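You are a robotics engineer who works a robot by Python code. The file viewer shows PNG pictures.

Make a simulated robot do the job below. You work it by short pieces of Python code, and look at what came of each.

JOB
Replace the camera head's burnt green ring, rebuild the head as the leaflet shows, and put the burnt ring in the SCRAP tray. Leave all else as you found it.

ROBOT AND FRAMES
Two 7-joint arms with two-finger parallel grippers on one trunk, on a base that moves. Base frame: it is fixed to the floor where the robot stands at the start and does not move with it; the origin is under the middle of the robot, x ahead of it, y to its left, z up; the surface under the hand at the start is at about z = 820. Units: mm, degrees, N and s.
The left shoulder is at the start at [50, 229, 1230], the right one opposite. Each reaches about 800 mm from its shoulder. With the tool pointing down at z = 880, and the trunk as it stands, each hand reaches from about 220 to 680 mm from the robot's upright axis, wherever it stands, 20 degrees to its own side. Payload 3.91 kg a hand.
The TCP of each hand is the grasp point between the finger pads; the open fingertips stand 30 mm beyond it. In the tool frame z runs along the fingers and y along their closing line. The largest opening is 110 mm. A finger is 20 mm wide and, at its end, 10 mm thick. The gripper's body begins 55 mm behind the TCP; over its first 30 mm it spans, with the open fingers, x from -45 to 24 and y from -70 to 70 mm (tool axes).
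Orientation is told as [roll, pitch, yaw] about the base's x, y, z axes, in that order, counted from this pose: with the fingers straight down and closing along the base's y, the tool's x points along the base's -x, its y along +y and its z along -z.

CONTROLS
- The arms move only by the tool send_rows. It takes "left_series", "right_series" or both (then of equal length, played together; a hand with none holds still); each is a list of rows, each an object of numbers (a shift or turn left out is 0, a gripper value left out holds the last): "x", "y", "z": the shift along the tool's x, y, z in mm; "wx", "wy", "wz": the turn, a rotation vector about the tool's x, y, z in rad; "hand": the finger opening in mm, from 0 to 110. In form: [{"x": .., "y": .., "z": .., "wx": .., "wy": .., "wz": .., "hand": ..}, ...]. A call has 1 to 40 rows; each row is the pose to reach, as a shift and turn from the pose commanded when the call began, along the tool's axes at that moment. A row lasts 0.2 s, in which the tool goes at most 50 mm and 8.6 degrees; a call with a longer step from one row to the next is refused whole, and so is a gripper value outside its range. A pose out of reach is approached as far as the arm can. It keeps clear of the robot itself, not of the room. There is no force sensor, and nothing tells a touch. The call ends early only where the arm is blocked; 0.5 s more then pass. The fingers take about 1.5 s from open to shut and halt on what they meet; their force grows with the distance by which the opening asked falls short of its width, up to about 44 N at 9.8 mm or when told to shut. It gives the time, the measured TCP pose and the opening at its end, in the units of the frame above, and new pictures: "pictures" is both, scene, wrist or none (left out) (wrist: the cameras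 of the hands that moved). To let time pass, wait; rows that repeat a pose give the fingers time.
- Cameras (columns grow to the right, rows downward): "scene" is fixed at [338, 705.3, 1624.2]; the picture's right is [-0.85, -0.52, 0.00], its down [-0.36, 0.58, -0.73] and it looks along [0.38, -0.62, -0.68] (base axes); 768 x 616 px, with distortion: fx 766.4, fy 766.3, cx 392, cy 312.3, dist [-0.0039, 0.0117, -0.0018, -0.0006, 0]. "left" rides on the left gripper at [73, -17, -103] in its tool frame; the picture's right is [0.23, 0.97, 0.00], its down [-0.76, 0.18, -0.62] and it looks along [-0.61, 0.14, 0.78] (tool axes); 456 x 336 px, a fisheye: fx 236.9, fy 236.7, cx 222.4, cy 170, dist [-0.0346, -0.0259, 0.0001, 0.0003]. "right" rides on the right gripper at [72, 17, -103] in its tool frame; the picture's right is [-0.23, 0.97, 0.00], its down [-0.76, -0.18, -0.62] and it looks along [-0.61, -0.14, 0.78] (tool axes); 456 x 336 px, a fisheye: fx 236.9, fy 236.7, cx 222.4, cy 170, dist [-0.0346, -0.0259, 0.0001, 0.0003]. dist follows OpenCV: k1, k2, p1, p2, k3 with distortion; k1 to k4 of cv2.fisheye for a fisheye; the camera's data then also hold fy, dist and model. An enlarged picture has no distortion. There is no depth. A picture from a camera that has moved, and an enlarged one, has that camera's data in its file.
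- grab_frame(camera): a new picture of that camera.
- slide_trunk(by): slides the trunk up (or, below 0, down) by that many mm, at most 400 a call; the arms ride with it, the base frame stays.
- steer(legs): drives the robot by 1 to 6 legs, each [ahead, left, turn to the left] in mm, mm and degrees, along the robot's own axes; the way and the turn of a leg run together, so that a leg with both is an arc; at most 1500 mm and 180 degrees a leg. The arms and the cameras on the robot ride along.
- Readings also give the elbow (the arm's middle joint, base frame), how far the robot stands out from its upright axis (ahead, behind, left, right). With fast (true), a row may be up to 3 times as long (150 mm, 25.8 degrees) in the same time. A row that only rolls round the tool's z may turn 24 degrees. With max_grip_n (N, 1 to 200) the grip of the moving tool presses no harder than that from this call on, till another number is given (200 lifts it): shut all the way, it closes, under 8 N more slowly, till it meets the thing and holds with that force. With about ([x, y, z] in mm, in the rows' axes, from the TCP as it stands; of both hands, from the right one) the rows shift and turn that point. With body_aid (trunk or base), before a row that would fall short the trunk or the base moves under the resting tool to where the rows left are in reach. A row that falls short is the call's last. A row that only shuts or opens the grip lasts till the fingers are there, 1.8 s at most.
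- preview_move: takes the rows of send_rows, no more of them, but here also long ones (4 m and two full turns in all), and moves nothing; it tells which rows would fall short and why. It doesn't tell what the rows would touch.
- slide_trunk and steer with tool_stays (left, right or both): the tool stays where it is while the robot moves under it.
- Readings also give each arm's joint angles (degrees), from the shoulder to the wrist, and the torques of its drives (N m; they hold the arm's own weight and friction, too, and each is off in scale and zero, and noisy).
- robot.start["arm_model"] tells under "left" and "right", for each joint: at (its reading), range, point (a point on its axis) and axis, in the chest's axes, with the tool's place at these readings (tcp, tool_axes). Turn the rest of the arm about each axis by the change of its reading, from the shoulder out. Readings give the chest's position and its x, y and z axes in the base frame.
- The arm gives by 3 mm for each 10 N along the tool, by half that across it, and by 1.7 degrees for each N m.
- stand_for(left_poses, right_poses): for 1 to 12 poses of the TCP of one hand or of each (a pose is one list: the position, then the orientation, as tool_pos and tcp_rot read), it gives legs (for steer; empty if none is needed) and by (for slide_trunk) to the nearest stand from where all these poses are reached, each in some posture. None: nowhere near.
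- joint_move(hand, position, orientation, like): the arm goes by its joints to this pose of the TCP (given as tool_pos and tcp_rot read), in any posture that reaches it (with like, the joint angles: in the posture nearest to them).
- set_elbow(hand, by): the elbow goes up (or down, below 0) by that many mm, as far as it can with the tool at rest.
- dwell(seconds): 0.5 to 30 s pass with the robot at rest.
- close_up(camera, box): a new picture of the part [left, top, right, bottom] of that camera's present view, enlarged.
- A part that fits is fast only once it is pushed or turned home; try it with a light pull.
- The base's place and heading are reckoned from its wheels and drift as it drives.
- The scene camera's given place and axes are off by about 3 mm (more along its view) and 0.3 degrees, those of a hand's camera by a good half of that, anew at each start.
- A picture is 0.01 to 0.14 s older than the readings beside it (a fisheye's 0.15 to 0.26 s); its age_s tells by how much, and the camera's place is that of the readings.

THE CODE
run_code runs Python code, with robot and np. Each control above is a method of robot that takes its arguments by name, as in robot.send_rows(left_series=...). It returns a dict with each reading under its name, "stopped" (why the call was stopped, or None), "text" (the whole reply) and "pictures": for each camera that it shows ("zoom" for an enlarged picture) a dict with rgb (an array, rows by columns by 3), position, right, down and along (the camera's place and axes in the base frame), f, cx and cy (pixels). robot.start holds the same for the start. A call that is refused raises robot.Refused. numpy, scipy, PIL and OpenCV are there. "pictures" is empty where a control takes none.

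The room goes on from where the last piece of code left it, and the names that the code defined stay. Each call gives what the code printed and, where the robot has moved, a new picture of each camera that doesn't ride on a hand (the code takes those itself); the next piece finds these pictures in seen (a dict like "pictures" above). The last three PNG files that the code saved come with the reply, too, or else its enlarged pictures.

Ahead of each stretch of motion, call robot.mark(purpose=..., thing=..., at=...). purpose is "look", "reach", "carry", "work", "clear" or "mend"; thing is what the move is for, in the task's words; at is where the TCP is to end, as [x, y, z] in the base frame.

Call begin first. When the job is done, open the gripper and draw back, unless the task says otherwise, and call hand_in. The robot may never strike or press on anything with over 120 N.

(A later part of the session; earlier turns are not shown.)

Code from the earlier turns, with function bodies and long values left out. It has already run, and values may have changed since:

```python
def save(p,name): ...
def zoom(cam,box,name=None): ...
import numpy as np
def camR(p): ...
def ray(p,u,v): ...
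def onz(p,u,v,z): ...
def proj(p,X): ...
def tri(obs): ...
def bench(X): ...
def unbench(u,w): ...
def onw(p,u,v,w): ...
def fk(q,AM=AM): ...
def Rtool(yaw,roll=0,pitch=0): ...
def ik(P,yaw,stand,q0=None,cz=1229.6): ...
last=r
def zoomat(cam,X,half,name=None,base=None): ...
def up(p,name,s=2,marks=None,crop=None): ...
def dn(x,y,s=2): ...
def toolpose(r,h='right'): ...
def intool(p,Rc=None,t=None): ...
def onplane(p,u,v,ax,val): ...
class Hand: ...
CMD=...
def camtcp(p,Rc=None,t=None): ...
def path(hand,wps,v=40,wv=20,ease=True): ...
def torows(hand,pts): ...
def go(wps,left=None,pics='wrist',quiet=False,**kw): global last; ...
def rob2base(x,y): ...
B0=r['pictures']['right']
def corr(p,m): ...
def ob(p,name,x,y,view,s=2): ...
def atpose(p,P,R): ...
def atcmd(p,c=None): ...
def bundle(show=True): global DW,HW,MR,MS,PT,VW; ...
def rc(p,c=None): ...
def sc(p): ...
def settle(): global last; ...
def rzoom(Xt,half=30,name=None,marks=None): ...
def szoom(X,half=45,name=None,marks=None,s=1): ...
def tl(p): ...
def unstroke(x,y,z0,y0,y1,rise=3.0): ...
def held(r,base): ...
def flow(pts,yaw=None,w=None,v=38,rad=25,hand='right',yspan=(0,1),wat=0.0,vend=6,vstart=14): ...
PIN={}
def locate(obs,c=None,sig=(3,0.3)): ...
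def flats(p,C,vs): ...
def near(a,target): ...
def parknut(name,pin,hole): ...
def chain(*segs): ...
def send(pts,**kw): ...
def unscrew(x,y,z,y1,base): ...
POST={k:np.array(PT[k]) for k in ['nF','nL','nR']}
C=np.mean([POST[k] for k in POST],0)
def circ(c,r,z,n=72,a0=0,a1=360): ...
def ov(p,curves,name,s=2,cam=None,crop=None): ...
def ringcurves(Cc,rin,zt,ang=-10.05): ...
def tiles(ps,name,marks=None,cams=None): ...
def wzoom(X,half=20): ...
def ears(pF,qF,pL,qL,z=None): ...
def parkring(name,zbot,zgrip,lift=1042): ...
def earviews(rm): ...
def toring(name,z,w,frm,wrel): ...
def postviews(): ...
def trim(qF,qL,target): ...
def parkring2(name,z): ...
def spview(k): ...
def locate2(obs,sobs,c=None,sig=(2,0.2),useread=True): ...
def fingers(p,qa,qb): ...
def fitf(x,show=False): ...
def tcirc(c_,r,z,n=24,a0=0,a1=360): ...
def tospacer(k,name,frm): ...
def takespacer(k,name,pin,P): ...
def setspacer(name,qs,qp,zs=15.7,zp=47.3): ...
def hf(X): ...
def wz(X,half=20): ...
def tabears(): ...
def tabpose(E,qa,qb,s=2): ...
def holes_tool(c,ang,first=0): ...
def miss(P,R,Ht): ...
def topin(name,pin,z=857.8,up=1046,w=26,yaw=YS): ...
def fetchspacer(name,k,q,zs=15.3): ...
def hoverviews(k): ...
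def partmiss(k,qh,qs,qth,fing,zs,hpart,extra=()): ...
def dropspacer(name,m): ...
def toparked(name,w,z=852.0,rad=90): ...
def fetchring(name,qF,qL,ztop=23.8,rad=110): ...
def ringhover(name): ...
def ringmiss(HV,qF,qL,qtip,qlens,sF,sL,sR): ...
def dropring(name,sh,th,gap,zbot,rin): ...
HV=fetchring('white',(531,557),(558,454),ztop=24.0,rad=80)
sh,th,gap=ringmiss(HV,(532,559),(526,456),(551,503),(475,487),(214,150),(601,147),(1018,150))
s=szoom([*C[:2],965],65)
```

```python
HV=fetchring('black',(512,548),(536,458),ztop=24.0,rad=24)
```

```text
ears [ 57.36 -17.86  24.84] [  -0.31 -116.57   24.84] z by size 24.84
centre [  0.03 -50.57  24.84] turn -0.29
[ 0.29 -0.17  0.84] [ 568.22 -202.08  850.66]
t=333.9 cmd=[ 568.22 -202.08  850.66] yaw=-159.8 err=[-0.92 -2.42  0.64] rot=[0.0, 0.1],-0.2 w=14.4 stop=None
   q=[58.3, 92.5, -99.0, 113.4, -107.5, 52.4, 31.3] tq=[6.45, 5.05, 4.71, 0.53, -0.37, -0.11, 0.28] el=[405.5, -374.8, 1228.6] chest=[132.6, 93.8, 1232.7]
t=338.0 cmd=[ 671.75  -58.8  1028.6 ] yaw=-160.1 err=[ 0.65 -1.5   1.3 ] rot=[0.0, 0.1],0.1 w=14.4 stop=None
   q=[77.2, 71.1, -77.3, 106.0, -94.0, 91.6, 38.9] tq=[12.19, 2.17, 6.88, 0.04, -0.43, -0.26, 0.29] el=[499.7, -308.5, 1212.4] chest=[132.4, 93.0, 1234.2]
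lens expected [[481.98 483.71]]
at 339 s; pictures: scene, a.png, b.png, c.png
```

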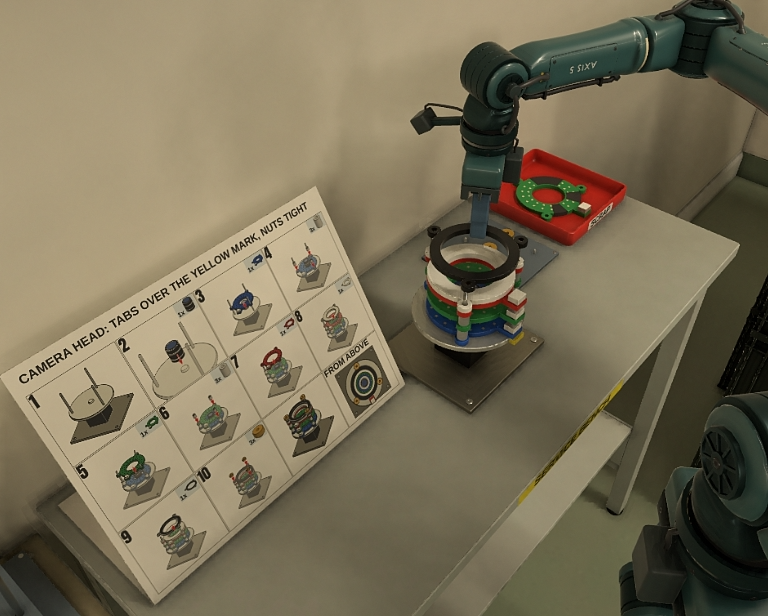

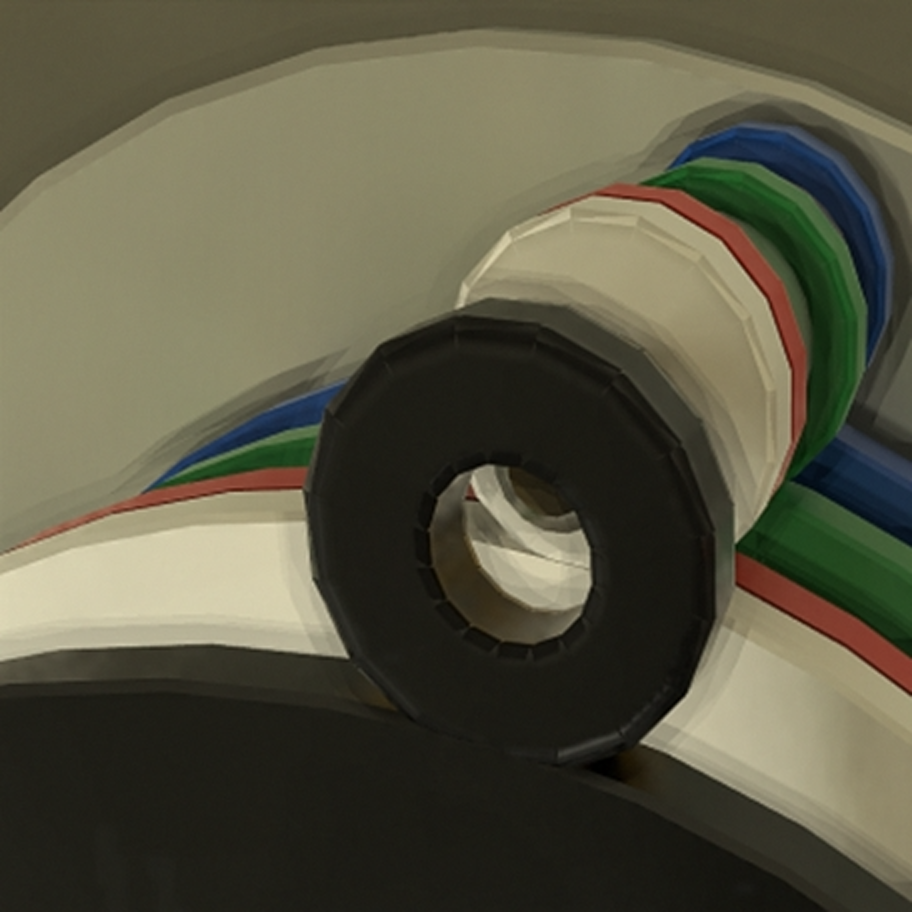

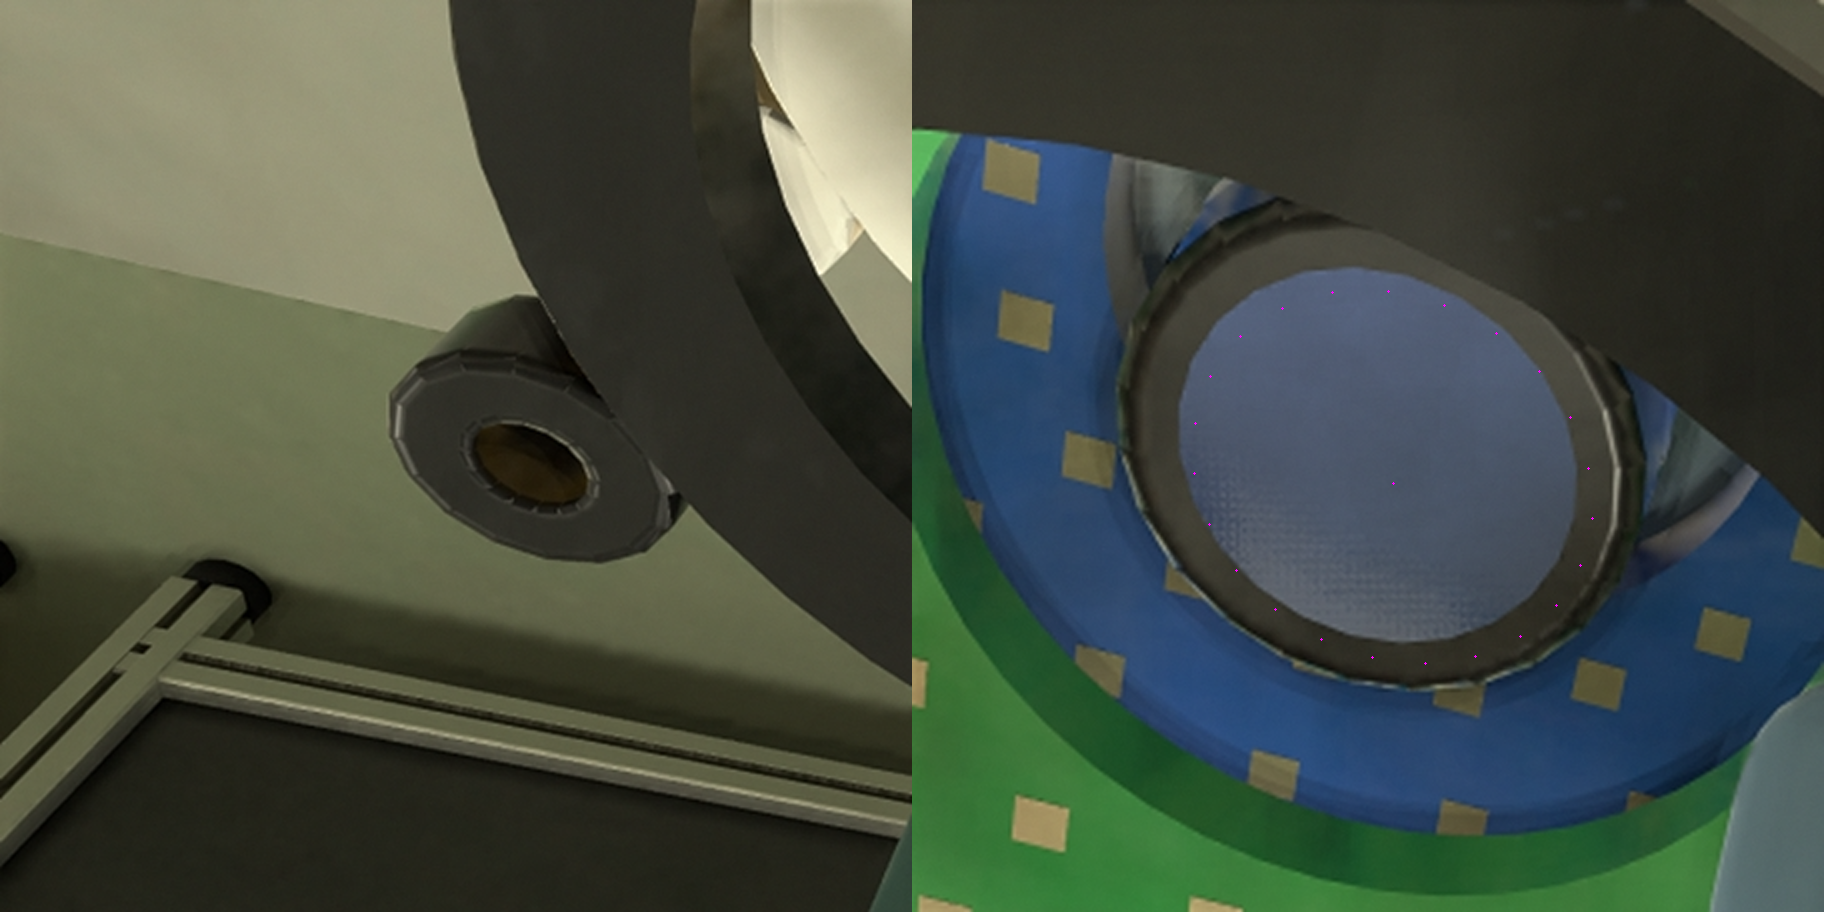

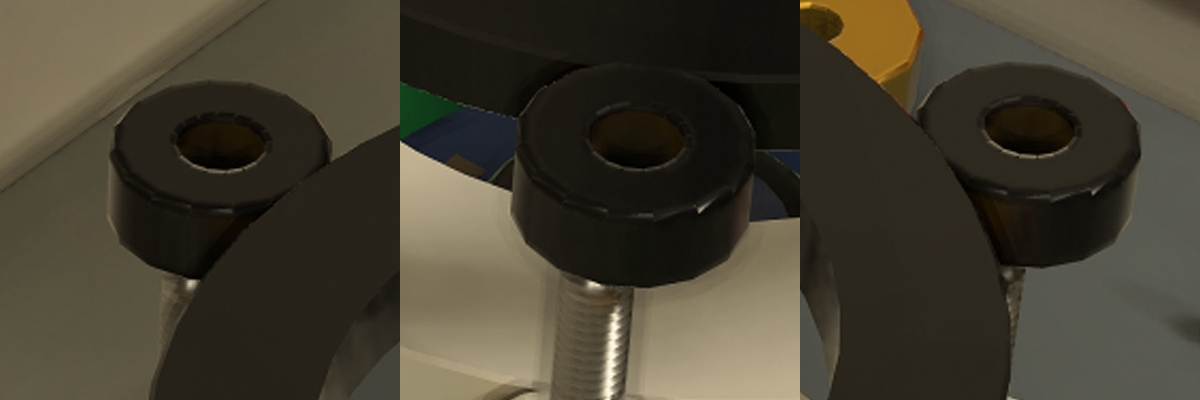

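```python
sh,th,gap=ringmiss(HV,(511,553),(530,466),(556,469),(467.5,461.7),(222,141),(637,136),(1030,127))
```

```text
ears [ 57.29 -17.74  23.92] [  -0.31 -116.48   23.92] z by size 23.92
centre [ -0.02 -50.48  23.92] turn -0.26
offset [-1.38 -0.98  1.19] read [ 0.55 -1.6   1.6 ] rot [-0.   -0.31  0.17] res/sig [1.36 0.9  0.71 0.56 1.18]
post minus hole [[  1.33   0.46 -12.89]
 [  1.9    1.12 -12.27]
 [  1.08   1.28 -12.22]] turn -0.43 TCP shift [1.08 0.83] gap [4.89 4.27 4.22]
at 339 s; pictures: none, as the robot has not moved
```

```python
dropring('black',sh,th,gap,971.6,44)
```

```text
t=339.8 cmd=[ 672.83  -57.97 1017.17] yaw=-160.5 err=[-0.83 -1.33  2.03] rot=[0.2, 0.1],-0.0 w=14.4 stop=None
   q=[76.0, 70.8, -77.8, 105.7, -94.9, 90.2, 39.4] tq=[11.84, 1.92, 6.74, -0.3, -0.39, -0.28, 0.23] el=[502.1, -306.2, 1206.3] chest=[132.3, 93.1, 1234.2]
t=340.7 cmd=[ 672.83  -57.97 1001.62] yaw=-160.5 err=[ 0.37 -1.03  1.68] rot=[-0.1, 0.2],0.1 w=14.4 stop=None
   q=[74.3, 70.6, -78.4, 105.0, -95.9, 88.0, 38.9] tq=[11.14, 2.39, 6.4, 0.08, -0.44, -0.2, 0.34] el=[500.0, -302.7, 1205.0] chest=[132.1, 93.0, 1234.3]
[11.48, 2.44, 5.93, -0.02, -0.42, -0.09, 0.34]
at 341 s; pictures: scene, c.png, a.png
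```

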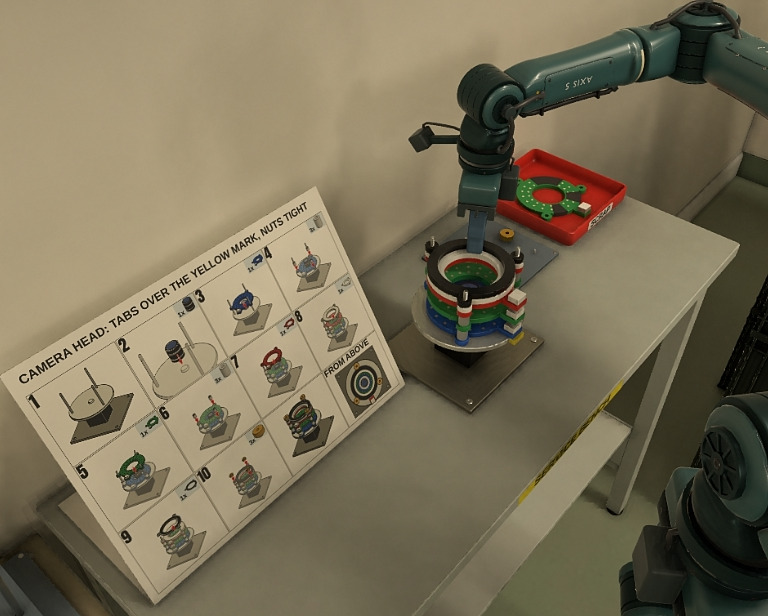

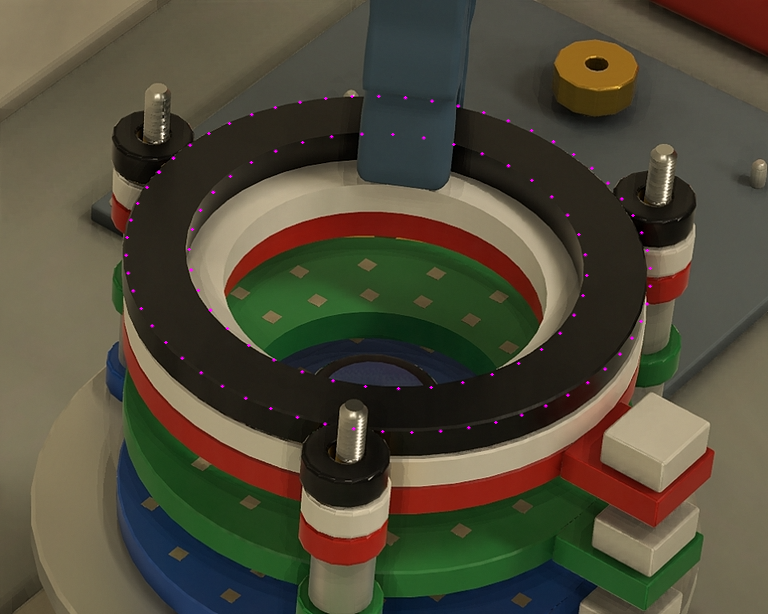

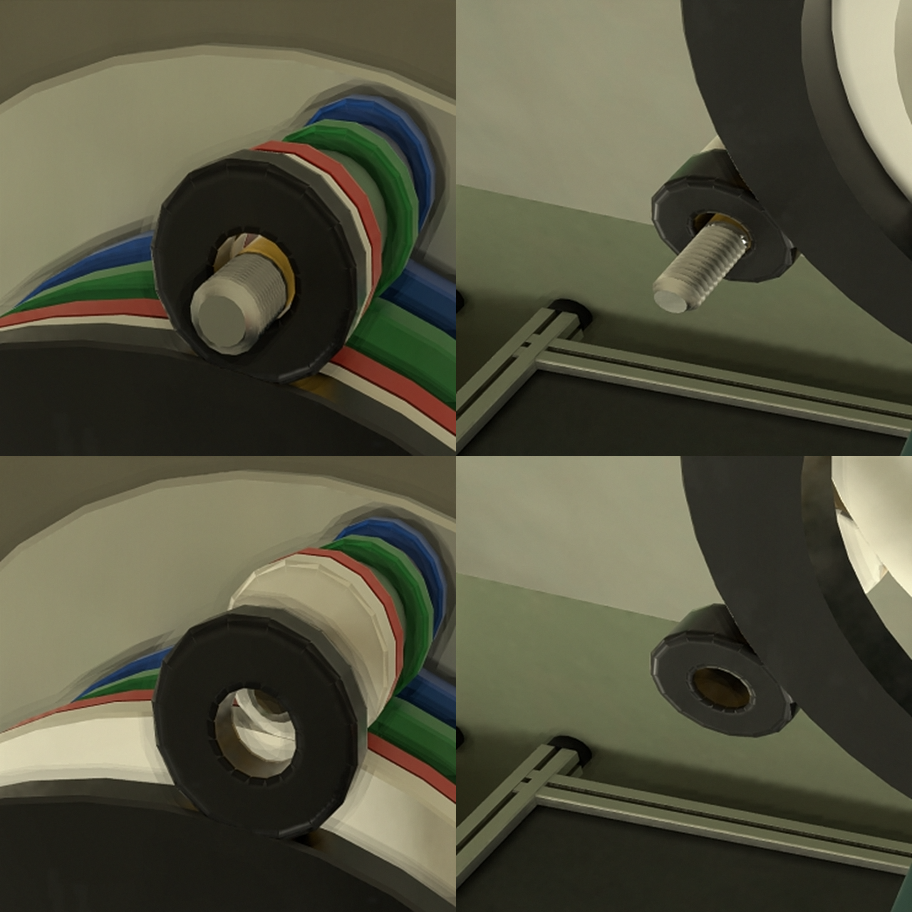

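```python
robot.mark(purpose='clear',thing='black ring',at=list(CMD['right']['P']))
go([dict(P=CMD['right']['P']+[0,0,0.8],w=28,n=1),dict(n=1)],pics='none',quiet=True)
def tonut(name,pin,yaw=-10.):
    P0=CMD['right']['P'].copy(); p=PIN[pin]
    pts=chain(dict(pts=[[P0[0],P0[1],1030]],vstart=8,vend=16,v=30),
              dict(pts=[[P0[0],P0[1],1046],[*p,1046],[*p,965]],yaw=yaw,w=36,rad=[16,40],vstart=14,vend=30),
              dict(pts=[[*p,859.0]],vstart=24,vend=4))
    print(len(pts))
    robot.mark(purpose='reach',thing=name,at=[*p,859])
    send(pts); settle()
    return rzoom([0,0,22],45,'a.png',[[*PIN[pin],838.2]])
V=tonut('first nut',(1,0))
s=szoom([*C[:2],965],65); ov(s,[circ(C,58,979.6,60),circ(C,44,979.6,40)],'c.png',cam=sc(s),s=1)
```

```text
28
t=347.9 cmd=[ 728.19 -177.59  859.  ] yaw=-10.0 err=[ 0.01 -1.21  0.3 ] rot=[-0.1, 0.0],-0.1 w=36.2 stop=None
   q=[62.8, 70.7, -87.9, 78.3, -94.3, 65.1, -136.9] tq=[11.6, 4.85, 5.64, -0.41, -0.43, -0.21, 0.3] el=[488.3, -310.7, 1177.5] chest=[132.5, 93.5, 1232.2]
at 348 s; pictures: scene, a.png, c.png
```

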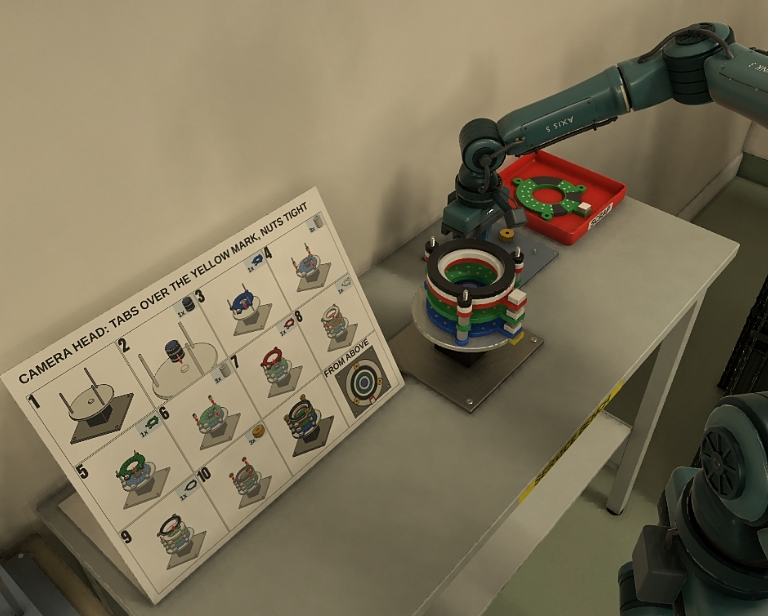

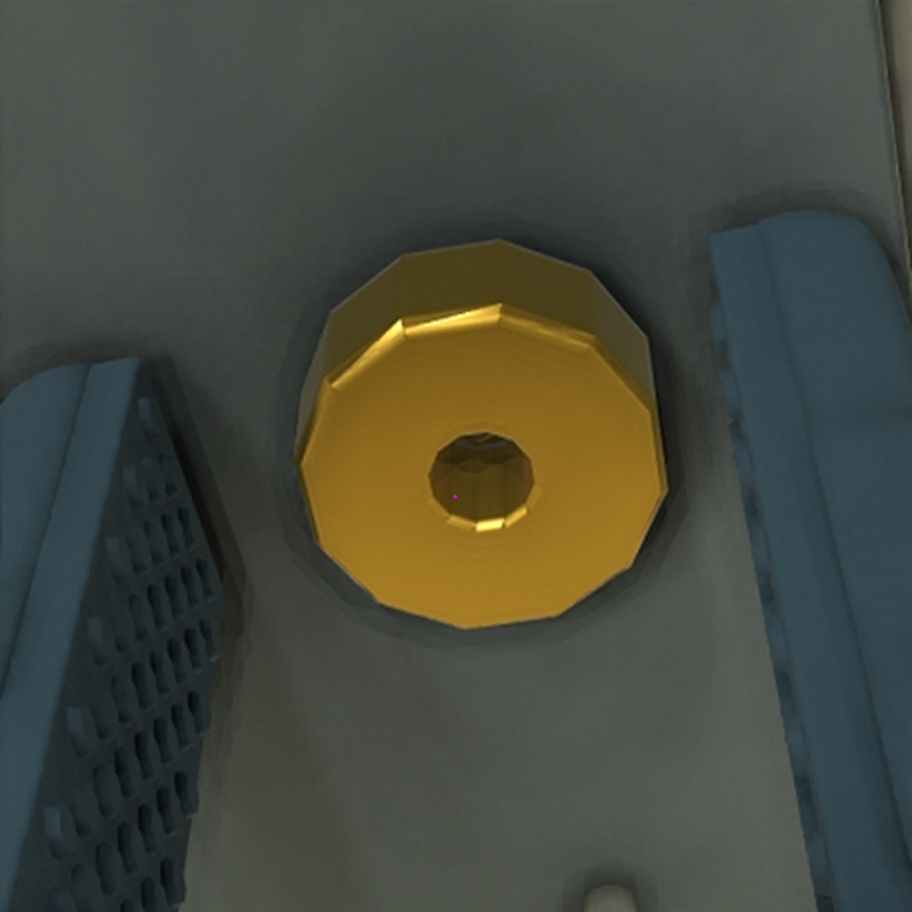

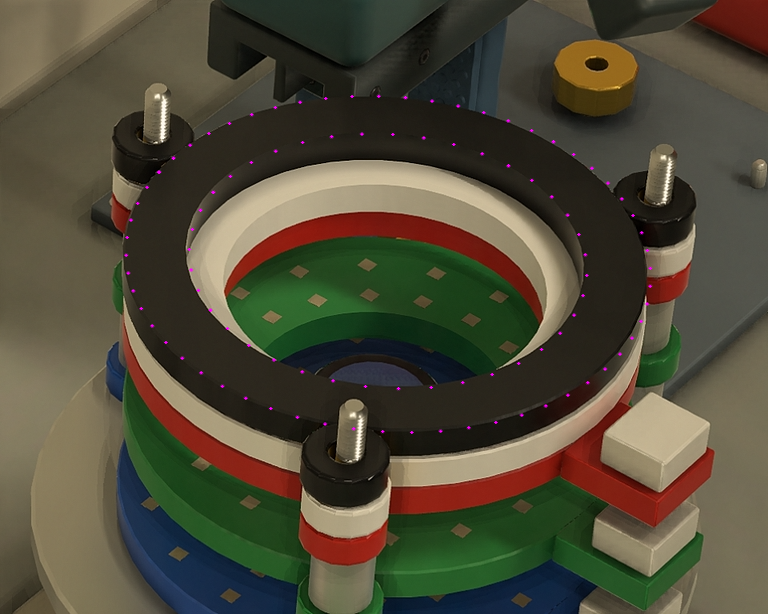

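```python
YW={'nL':61.0,'nF':40.0,'nR':51.0}
def fetchnut(name,k,q,zs=21.0,dyaw=0):
    s=onplane(tl(V),*dn(*q),2,zs); s[2]=0; print(s)
    t=CMD['right']['P']+Rtool(CMD['right']['yaw'])@s
    robot.mark(purpose='reach',thing=name,at=list(t))
    go([dict(P=t,yaw=CMD['right']['yaw']+dyaw,w=31,n=1),dict(w=0,n=1)],pics='none')
    X=POST[k]; zh=993.4+3.2+zs+14
    robot.mark(purpose='carry',thing=name,at=[X[0],X[1],1018])
    send(chain(dict(pts=[[t[0],t[1],900]],vstart=6,vend=22),dict(pts=[[t[0],t[1],1056],[X[0],X[1],1056],[X[0],X[1],zh]],yaw=YW[k],rad=[36,12],vstart=28,vend=3,yspan=(0.1,0.8)))); settle()
    a=rzoom([0,0,35],46); ov(a,[circ(POST[k],9.3,979.6,24),circ(POST[k],2.05,993.4,8)],'a.png',cam=rc(a))
    b=szoom(POST[k]+[0,0,12],25,'b.png',[POST[k]])
    others=[o for o in POST if o!=k]
    for o in others: print(o,proj(rc(B0),POST[o]))
    return a,b
V,SV=fetchnut('first nut','nL',(481,478))
```

```text
[0.81 1.91 0.  ]
t=349.1 cmd=[ 727.72 -175.57  859.  ] yaw=-10.0 err=[ 1.08 -2.13  0.9 ] rot=[0.0, -0.3],-0.2 w=22.2 stop=None
   q=[62.8, 70.6, -87.9, 78.5, -94.6, 65.1, -136.5] tq=[11.16, 4.34, 5.22, 0.23, -0.19, -0.11, 0.29] el=[493.9, -307.6, 1177.5] chest=[132.3, 93.4, 1232.3]
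t=353.4 cmd=[ 632.03   50.61 1031.6 ] yaw=61.0 err=[ 1.87 -2.61  0.3 ] rot=[0.1, 0.1],-0.1 w=22.1 stop=None
   q=[79.9, 55.5, -79.3, 108.8, -94.6, 94.1, -163.7] tq=[13.61, 1.16, 6.38, 0.22, -0.43, -0.23, 0.32] el=[546.2, -240.0, 1202.4] chest=[132.0, 93.3, 1231.7]
nF [[ 79.65 136.47]]
nR [[121.76  -4.94]]
at 354 s; pictures: scene, a.png, b.png
```

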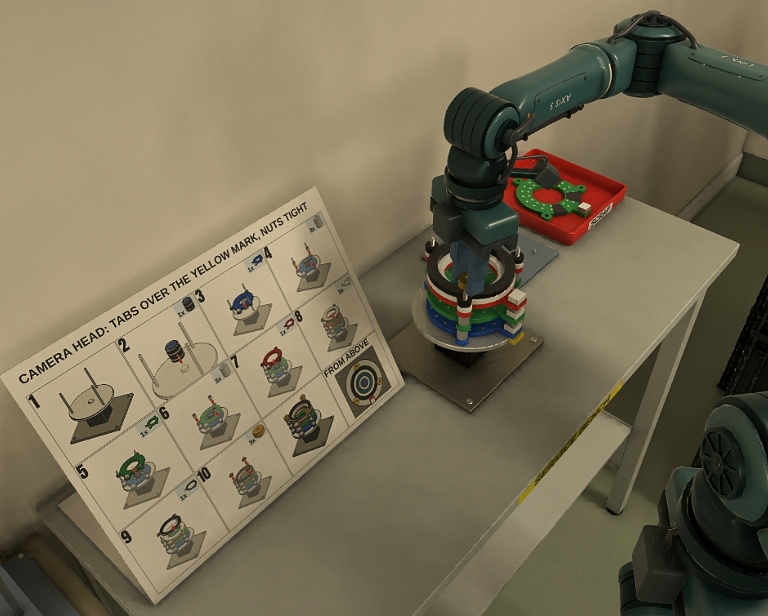

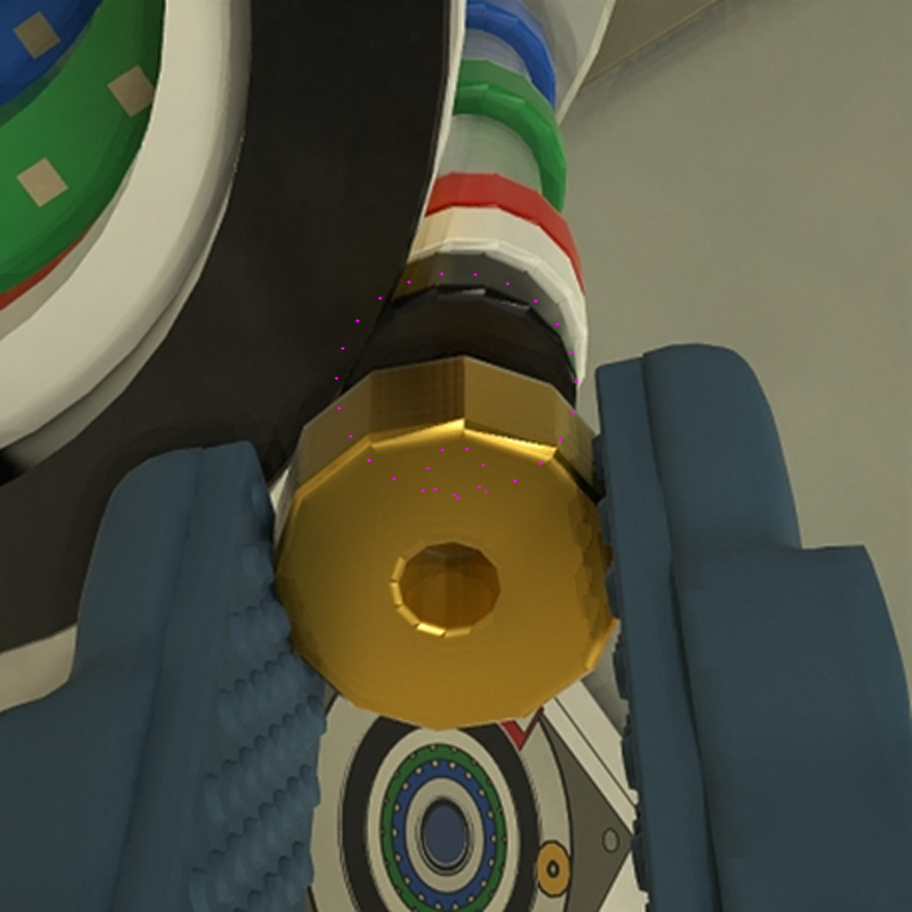

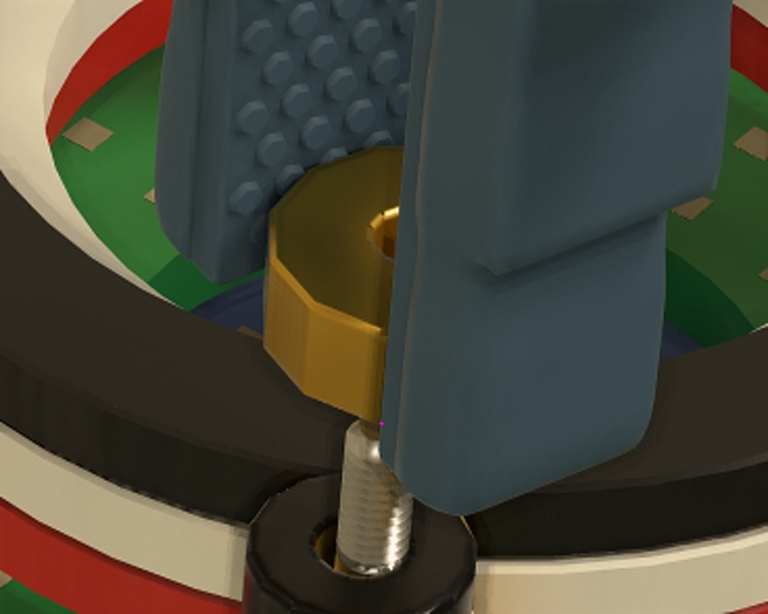

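```python
def tipview(o,half=18):
    u,v=proj(rc(B0),POST[o])[0]
    if v>=half: p=zoom('right',[int(max(0,u-half)),int(v-half),int(min(456,u+half)),int(v+half)])
    else:
        hw=max(half,(14-v)*1.3+10); p=zoom('right',[int(max(0,u-hw)),0,int(min(456,u+hw)),8])
    return p
def tipviews(k):
    O=[o for o in POST if o!=k]; ps=[tipview(o) for o in O]
    for p,o,n in zip(ps,O,['a.png','b.png']): up(p,n,marks=proj(rc(p),POST[o])); print(o,proj(rc(p),POST[o])*2+.5)
    return ps
TV=tipviews('nL')
```

```text
nF [[515.67 489.63]]
nR [[488.54 357.69]]
at 354 s; pictures: a.png, b.png
```

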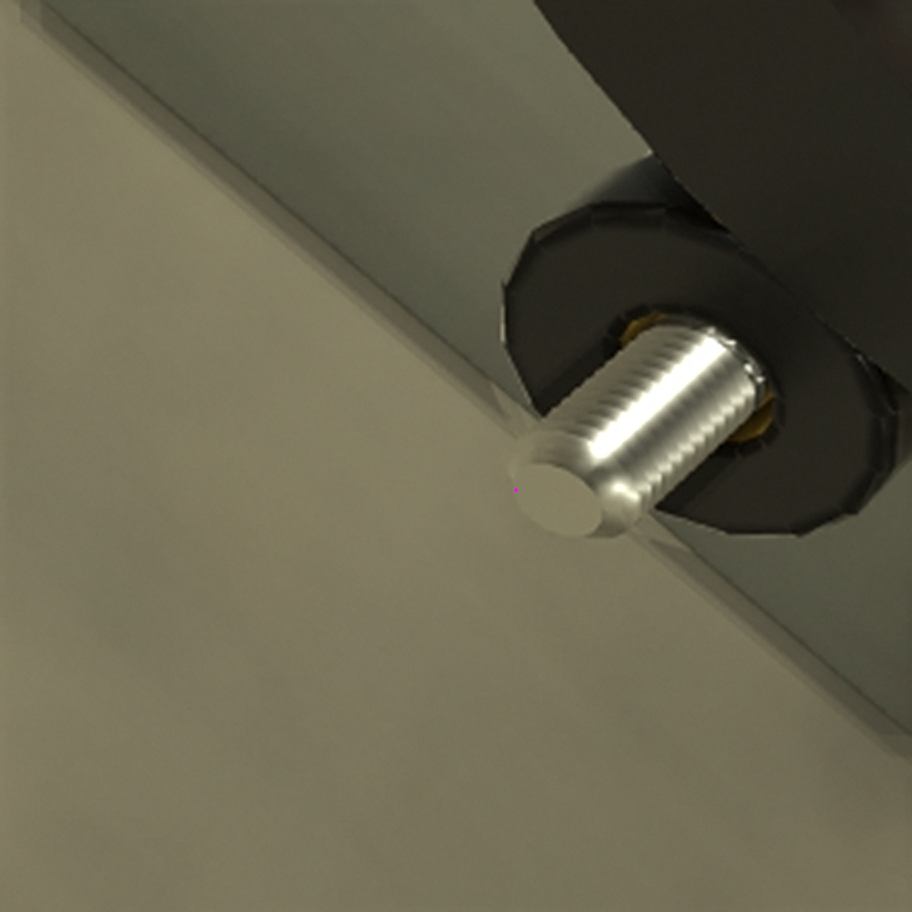

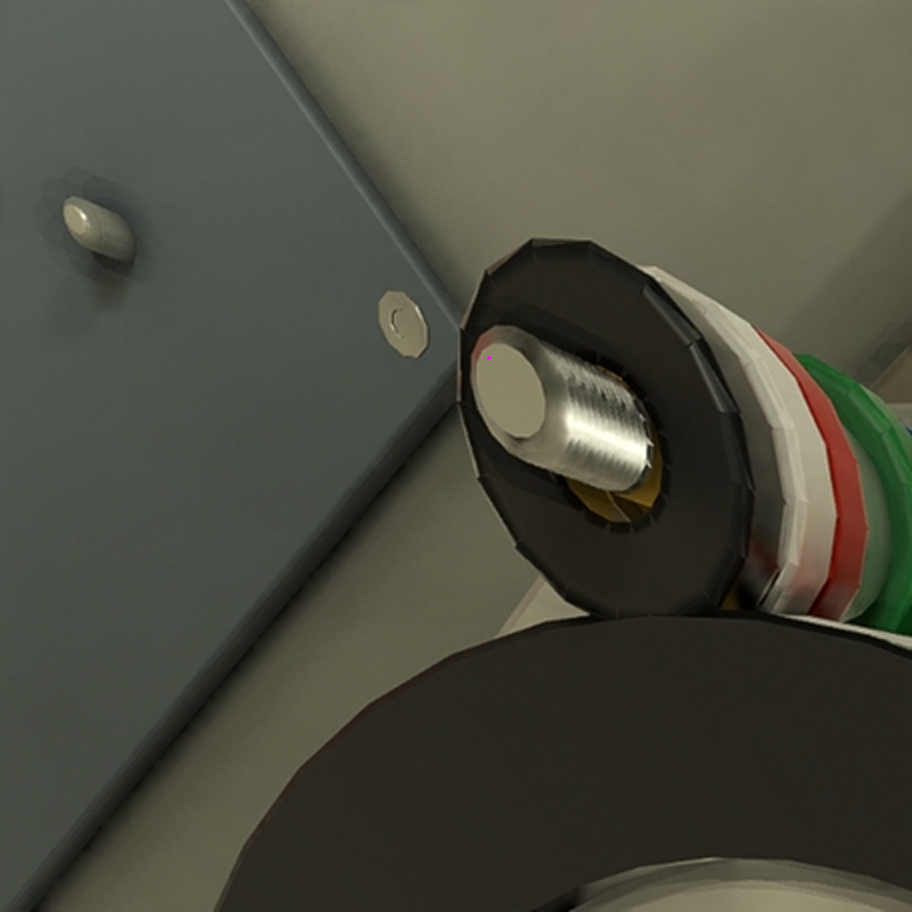

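```python
m,sp=partmiss('nL',(447,589),(408,234),None,None,21.3,14,extra=[(TV[0],POST['nF'],(558,499)),(TV[1],POST['nR'],(510,391))])
m2,sp2=partmiss('nL',(447,589),None,None,None,21.3,14,extra=[(TV[0],POST['nF'],(558,499)),(TV[1],POST['nR'],(510,391))])
```

```text
[0.2, 1.0, 1.3, 0.4, 0.4, 0.3, 0.5]
hand [-0.26 -1.1   1.59] part [ 0.57 -0.47 21.  ] post minus part bottom [ 0.13  1.79 -4.81]
[0.0, 0.9, 1.0, 0.0, 0.5, 0.5]
hand [-0.39 -1.12  1.42] part [ 0.41 -0.49 21.3 ] post minus part bottom [ 0.12  1.71 -4.33]
at 354 s; pictures: none, as the robot has not moved
```

```python
def lowernut(name,m):
    t=CMD['right']['P']+[m[0],m[1],0]; zf=t[2]+m[2]-9.8-1.0
    robot.mark(purpose='carry',thing=name,at=[t[0],t[1],zf])
    go([dict(P=t-[0,0,1.0],n=1),dict(P=t+[0,0,m[2]-2],n=2),dict(P=[t[0],t[1],zf],n=3)],pics='none'); settle()
    print(last['right_tool_pos'],last['right_joint torques'])
lowernut('first nut',(m+m2)/2)
V=rzoom([0,0,22],45,'a.png',[POST['nL']]); SV=szoom(POST['nL'],25,'b.png',[POST['nL'],POST['nL']+[0,0,4]])
```

```text
t=355.3 cmd=[ 632.16   52.36 1016.23] yaw=61.0 err=[ 1.74 -0.26  2.17] rot=[0.2, 0.2],-0.1 w=21.9 stop=None
   q=[78.5, 54.9, -80.1, 108.1, -96.1, 92.7, -163.8] tq=[12.6, -0.22, 6.05, -0.58, -0.63, -0.66, 0.24] el=[549.1, -235.2, 1200.9] chest=[131.7, 93.0, 1231.7]
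[633.9, 52.1, 1018.4] [13.15, 0.02, 6.17, -0.31, -0.46, -0.76, 0.25]
at 356 s; pictures: scene, a.png, b.png
```

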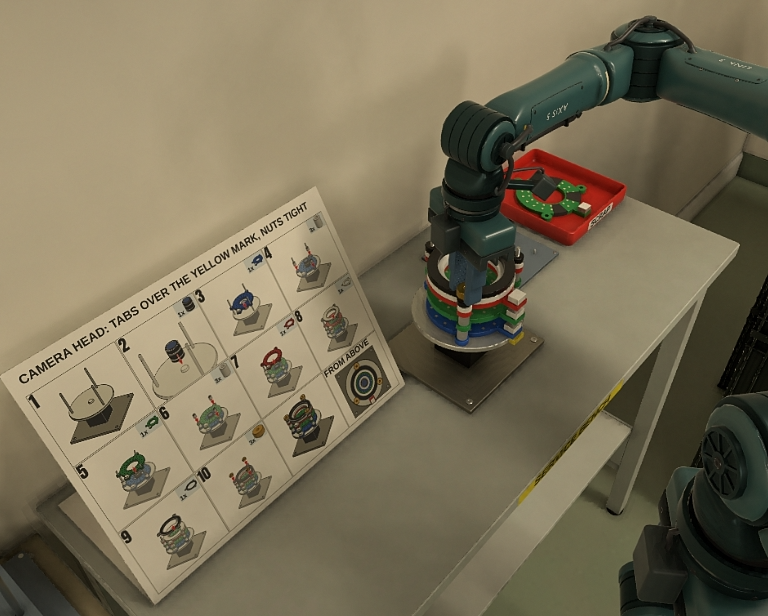

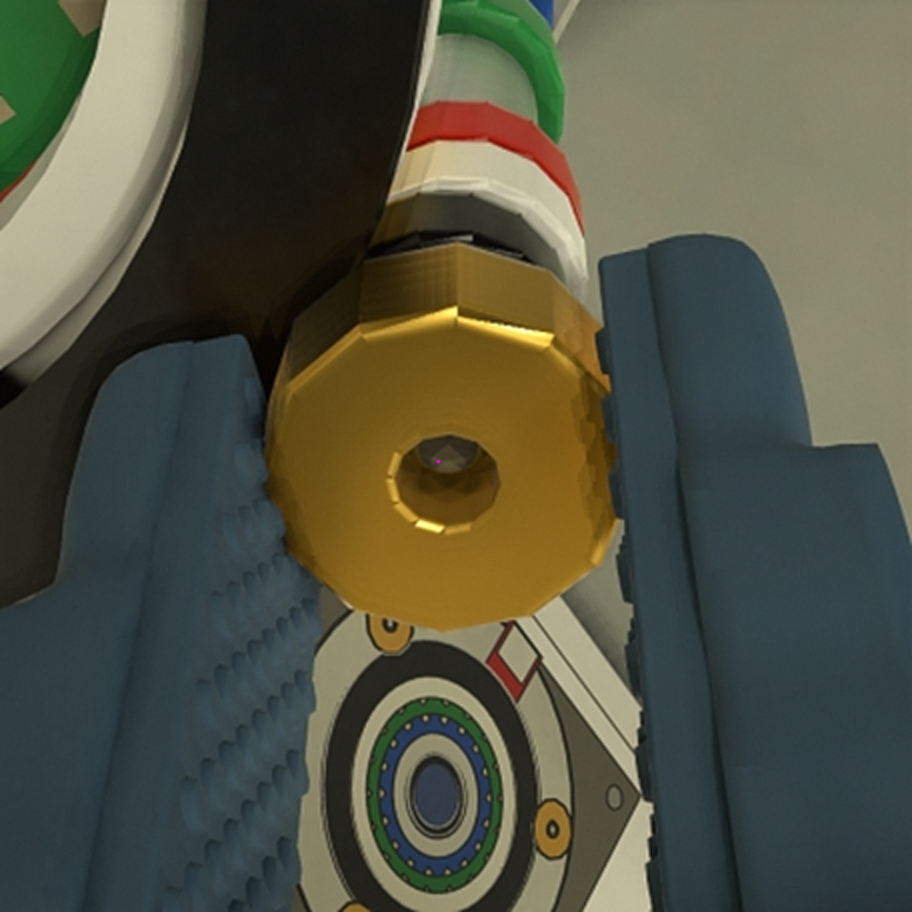

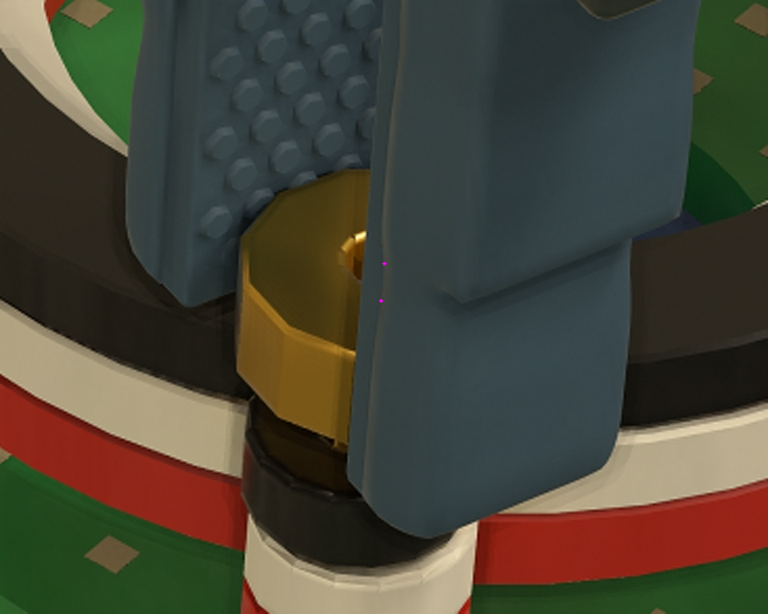

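```python
import inspect
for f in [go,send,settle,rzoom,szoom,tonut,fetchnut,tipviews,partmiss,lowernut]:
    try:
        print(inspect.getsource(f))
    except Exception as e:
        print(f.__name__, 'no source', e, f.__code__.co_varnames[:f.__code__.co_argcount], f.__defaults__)
print(CMD)
print(last['text'])
rzoom([0,0,22],45,'a.png',[])
szoom(np.array([632.03,50.61,990]),45,'b.png',[])
```

```text
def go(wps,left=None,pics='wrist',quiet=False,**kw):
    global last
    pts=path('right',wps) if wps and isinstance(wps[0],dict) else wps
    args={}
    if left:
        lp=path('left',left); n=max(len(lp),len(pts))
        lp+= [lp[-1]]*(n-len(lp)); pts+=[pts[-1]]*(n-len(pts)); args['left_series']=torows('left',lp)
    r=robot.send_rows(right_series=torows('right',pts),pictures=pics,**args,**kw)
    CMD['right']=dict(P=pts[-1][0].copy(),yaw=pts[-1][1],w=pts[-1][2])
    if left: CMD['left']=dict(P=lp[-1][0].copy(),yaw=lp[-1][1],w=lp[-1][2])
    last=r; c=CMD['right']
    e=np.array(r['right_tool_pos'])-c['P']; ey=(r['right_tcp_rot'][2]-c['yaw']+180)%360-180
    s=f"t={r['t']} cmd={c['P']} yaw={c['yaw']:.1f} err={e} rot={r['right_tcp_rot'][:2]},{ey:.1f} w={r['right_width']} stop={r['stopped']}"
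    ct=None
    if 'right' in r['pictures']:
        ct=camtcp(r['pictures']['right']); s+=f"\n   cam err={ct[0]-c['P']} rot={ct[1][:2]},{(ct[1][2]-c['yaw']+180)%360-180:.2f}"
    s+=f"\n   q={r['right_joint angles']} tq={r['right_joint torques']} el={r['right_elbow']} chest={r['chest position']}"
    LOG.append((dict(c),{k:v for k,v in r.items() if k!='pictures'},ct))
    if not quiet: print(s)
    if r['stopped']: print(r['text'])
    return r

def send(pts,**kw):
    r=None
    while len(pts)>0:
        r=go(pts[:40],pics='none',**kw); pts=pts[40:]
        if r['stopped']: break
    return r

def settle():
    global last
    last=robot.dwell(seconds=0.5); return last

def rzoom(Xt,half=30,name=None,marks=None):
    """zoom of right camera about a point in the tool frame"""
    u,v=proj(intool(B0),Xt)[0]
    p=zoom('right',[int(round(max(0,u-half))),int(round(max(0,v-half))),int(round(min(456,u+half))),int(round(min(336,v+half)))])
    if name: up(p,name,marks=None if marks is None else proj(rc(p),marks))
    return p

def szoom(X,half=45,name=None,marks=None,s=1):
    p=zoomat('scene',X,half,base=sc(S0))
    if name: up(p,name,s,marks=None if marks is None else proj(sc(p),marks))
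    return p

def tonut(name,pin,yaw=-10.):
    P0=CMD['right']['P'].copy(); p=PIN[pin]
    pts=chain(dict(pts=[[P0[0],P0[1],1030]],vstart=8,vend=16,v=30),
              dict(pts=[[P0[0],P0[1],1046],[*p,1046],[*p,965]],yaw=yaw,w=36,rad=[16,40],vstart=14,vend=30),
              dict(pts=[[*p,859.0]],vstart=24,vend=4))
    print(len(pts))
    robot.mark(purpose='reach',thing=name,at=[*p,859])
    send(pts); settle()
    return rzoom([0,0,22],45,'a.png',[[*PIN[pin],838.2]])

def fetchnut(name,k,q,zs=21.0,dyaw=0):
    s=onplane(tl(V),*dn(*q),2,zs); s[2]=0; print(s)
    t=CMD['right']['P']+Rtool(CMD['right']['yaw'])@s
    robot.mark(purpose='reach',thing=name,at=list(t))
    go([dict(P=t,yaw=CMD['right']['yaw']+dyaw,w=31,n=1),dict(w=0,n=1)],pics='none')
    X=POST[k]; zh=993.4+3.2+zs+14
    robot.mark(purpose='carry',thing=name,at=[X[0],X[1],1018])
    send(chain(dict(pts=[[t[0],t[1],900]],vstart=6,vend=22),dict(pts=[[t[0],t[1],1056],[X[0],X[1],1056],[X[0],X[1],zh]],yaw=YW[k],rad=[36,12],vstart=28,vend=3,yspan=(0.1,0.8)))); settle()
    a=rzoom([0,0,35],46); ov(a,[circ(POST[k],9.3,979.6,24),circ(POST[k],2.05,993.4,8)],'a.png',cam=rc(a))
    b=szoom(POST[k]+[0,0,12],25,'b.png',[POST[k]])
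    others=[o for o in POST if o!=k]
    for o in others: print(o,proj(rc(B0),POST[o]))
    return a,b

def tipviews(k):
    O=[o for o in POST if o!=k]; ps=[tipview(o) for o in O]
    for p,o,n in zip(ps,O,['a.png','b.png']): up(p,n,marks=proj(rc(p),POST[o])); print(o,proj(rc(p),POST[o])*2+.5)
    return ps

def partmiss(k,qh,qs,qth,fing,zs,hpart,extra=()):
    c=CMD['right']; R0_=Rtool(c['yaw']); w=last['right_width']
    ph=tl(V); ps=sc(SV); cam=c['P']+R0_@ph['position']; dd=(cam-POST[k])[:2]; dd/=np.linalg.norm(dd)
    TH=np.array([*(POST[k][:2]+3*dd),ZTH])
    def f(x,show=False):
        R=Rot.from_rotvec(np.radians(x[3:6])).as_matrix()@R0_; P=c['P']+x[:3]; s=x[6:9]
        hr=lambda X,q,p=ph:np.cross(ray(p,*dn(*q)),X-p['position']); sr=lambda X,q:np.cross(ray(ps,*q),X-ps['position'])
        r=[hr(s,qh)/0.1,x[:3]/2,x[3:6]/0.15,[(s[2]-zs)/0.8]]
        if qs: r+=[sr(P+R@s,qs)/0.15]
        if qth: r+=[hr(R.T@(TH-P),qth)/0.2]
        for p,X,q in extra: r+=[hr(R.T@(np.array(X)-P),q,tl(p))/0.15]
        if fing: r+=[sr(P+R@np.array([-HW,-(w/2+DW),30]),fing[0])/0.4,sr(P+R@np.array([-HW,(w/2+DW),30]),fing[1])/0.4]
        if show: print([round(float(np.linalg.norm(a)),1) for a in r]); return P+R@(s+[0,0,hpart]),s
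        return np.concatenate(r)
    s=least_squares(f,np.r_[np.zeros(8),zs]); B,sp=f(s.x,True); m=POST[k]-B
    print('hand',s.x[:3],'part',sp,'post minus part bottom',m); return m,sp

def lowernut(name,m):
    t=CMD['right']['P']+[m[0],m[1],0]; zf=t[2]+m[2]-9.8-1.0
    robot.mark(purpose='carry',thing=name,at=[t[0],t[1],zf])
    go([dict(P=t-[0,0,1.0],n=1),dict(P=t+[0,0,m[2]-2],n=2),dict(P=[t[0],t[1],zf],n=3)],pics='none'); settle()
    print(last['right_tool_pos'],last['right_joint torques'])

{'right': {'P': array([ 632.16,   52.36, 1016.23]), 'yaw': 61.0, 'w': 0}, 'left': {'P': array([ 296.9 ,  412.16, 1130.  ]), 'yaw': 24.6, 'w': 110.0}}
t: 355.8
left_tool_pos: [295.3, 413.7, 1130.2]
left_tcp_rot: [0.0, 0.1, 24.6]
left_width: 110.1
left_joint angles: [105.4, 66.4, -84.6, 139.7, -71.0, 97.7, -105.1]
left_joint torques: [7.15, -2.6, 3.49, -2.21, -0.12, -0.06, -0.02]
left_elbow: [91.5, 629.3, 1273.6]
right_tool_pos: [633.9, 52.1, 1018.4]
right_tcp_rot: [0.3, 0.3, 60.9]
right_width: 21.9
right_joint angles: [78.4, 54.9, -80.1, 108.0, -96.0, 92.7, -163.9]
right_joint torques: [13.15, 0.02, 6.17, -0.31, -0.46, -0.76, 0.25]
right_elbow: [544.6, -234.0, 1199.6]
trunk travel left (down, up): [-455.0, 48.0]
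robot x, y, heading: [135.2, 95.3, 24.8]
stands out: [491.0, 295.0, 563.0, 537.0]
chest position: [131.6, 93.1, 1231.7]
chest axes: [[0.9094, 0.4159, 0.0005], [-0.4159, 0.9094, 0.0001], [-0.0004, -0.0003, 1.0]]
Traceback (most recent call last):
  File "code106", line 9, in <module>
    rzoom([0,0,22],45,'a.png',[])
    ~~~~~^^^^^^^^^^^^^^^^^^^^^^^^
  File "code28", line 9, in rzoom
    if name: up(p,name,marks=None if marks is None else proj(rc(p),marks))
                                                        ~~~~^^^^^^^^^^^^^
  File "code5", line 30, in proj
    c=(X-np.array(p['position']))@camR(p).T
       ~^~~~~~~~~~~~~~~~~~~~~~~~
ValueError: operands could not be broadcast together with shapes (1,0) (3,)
at 356 s; pictures: 477_zoom.png
```

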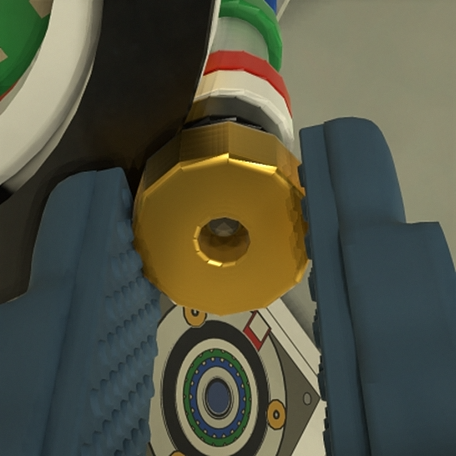

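```python
A0=rzoom([0,0,22],45,'a.png')
Sb0=szoom(np.array([632.03,50.61,992]),25,'b.png')
```

```text
at 356 s; pictures: a.png, b.png
```

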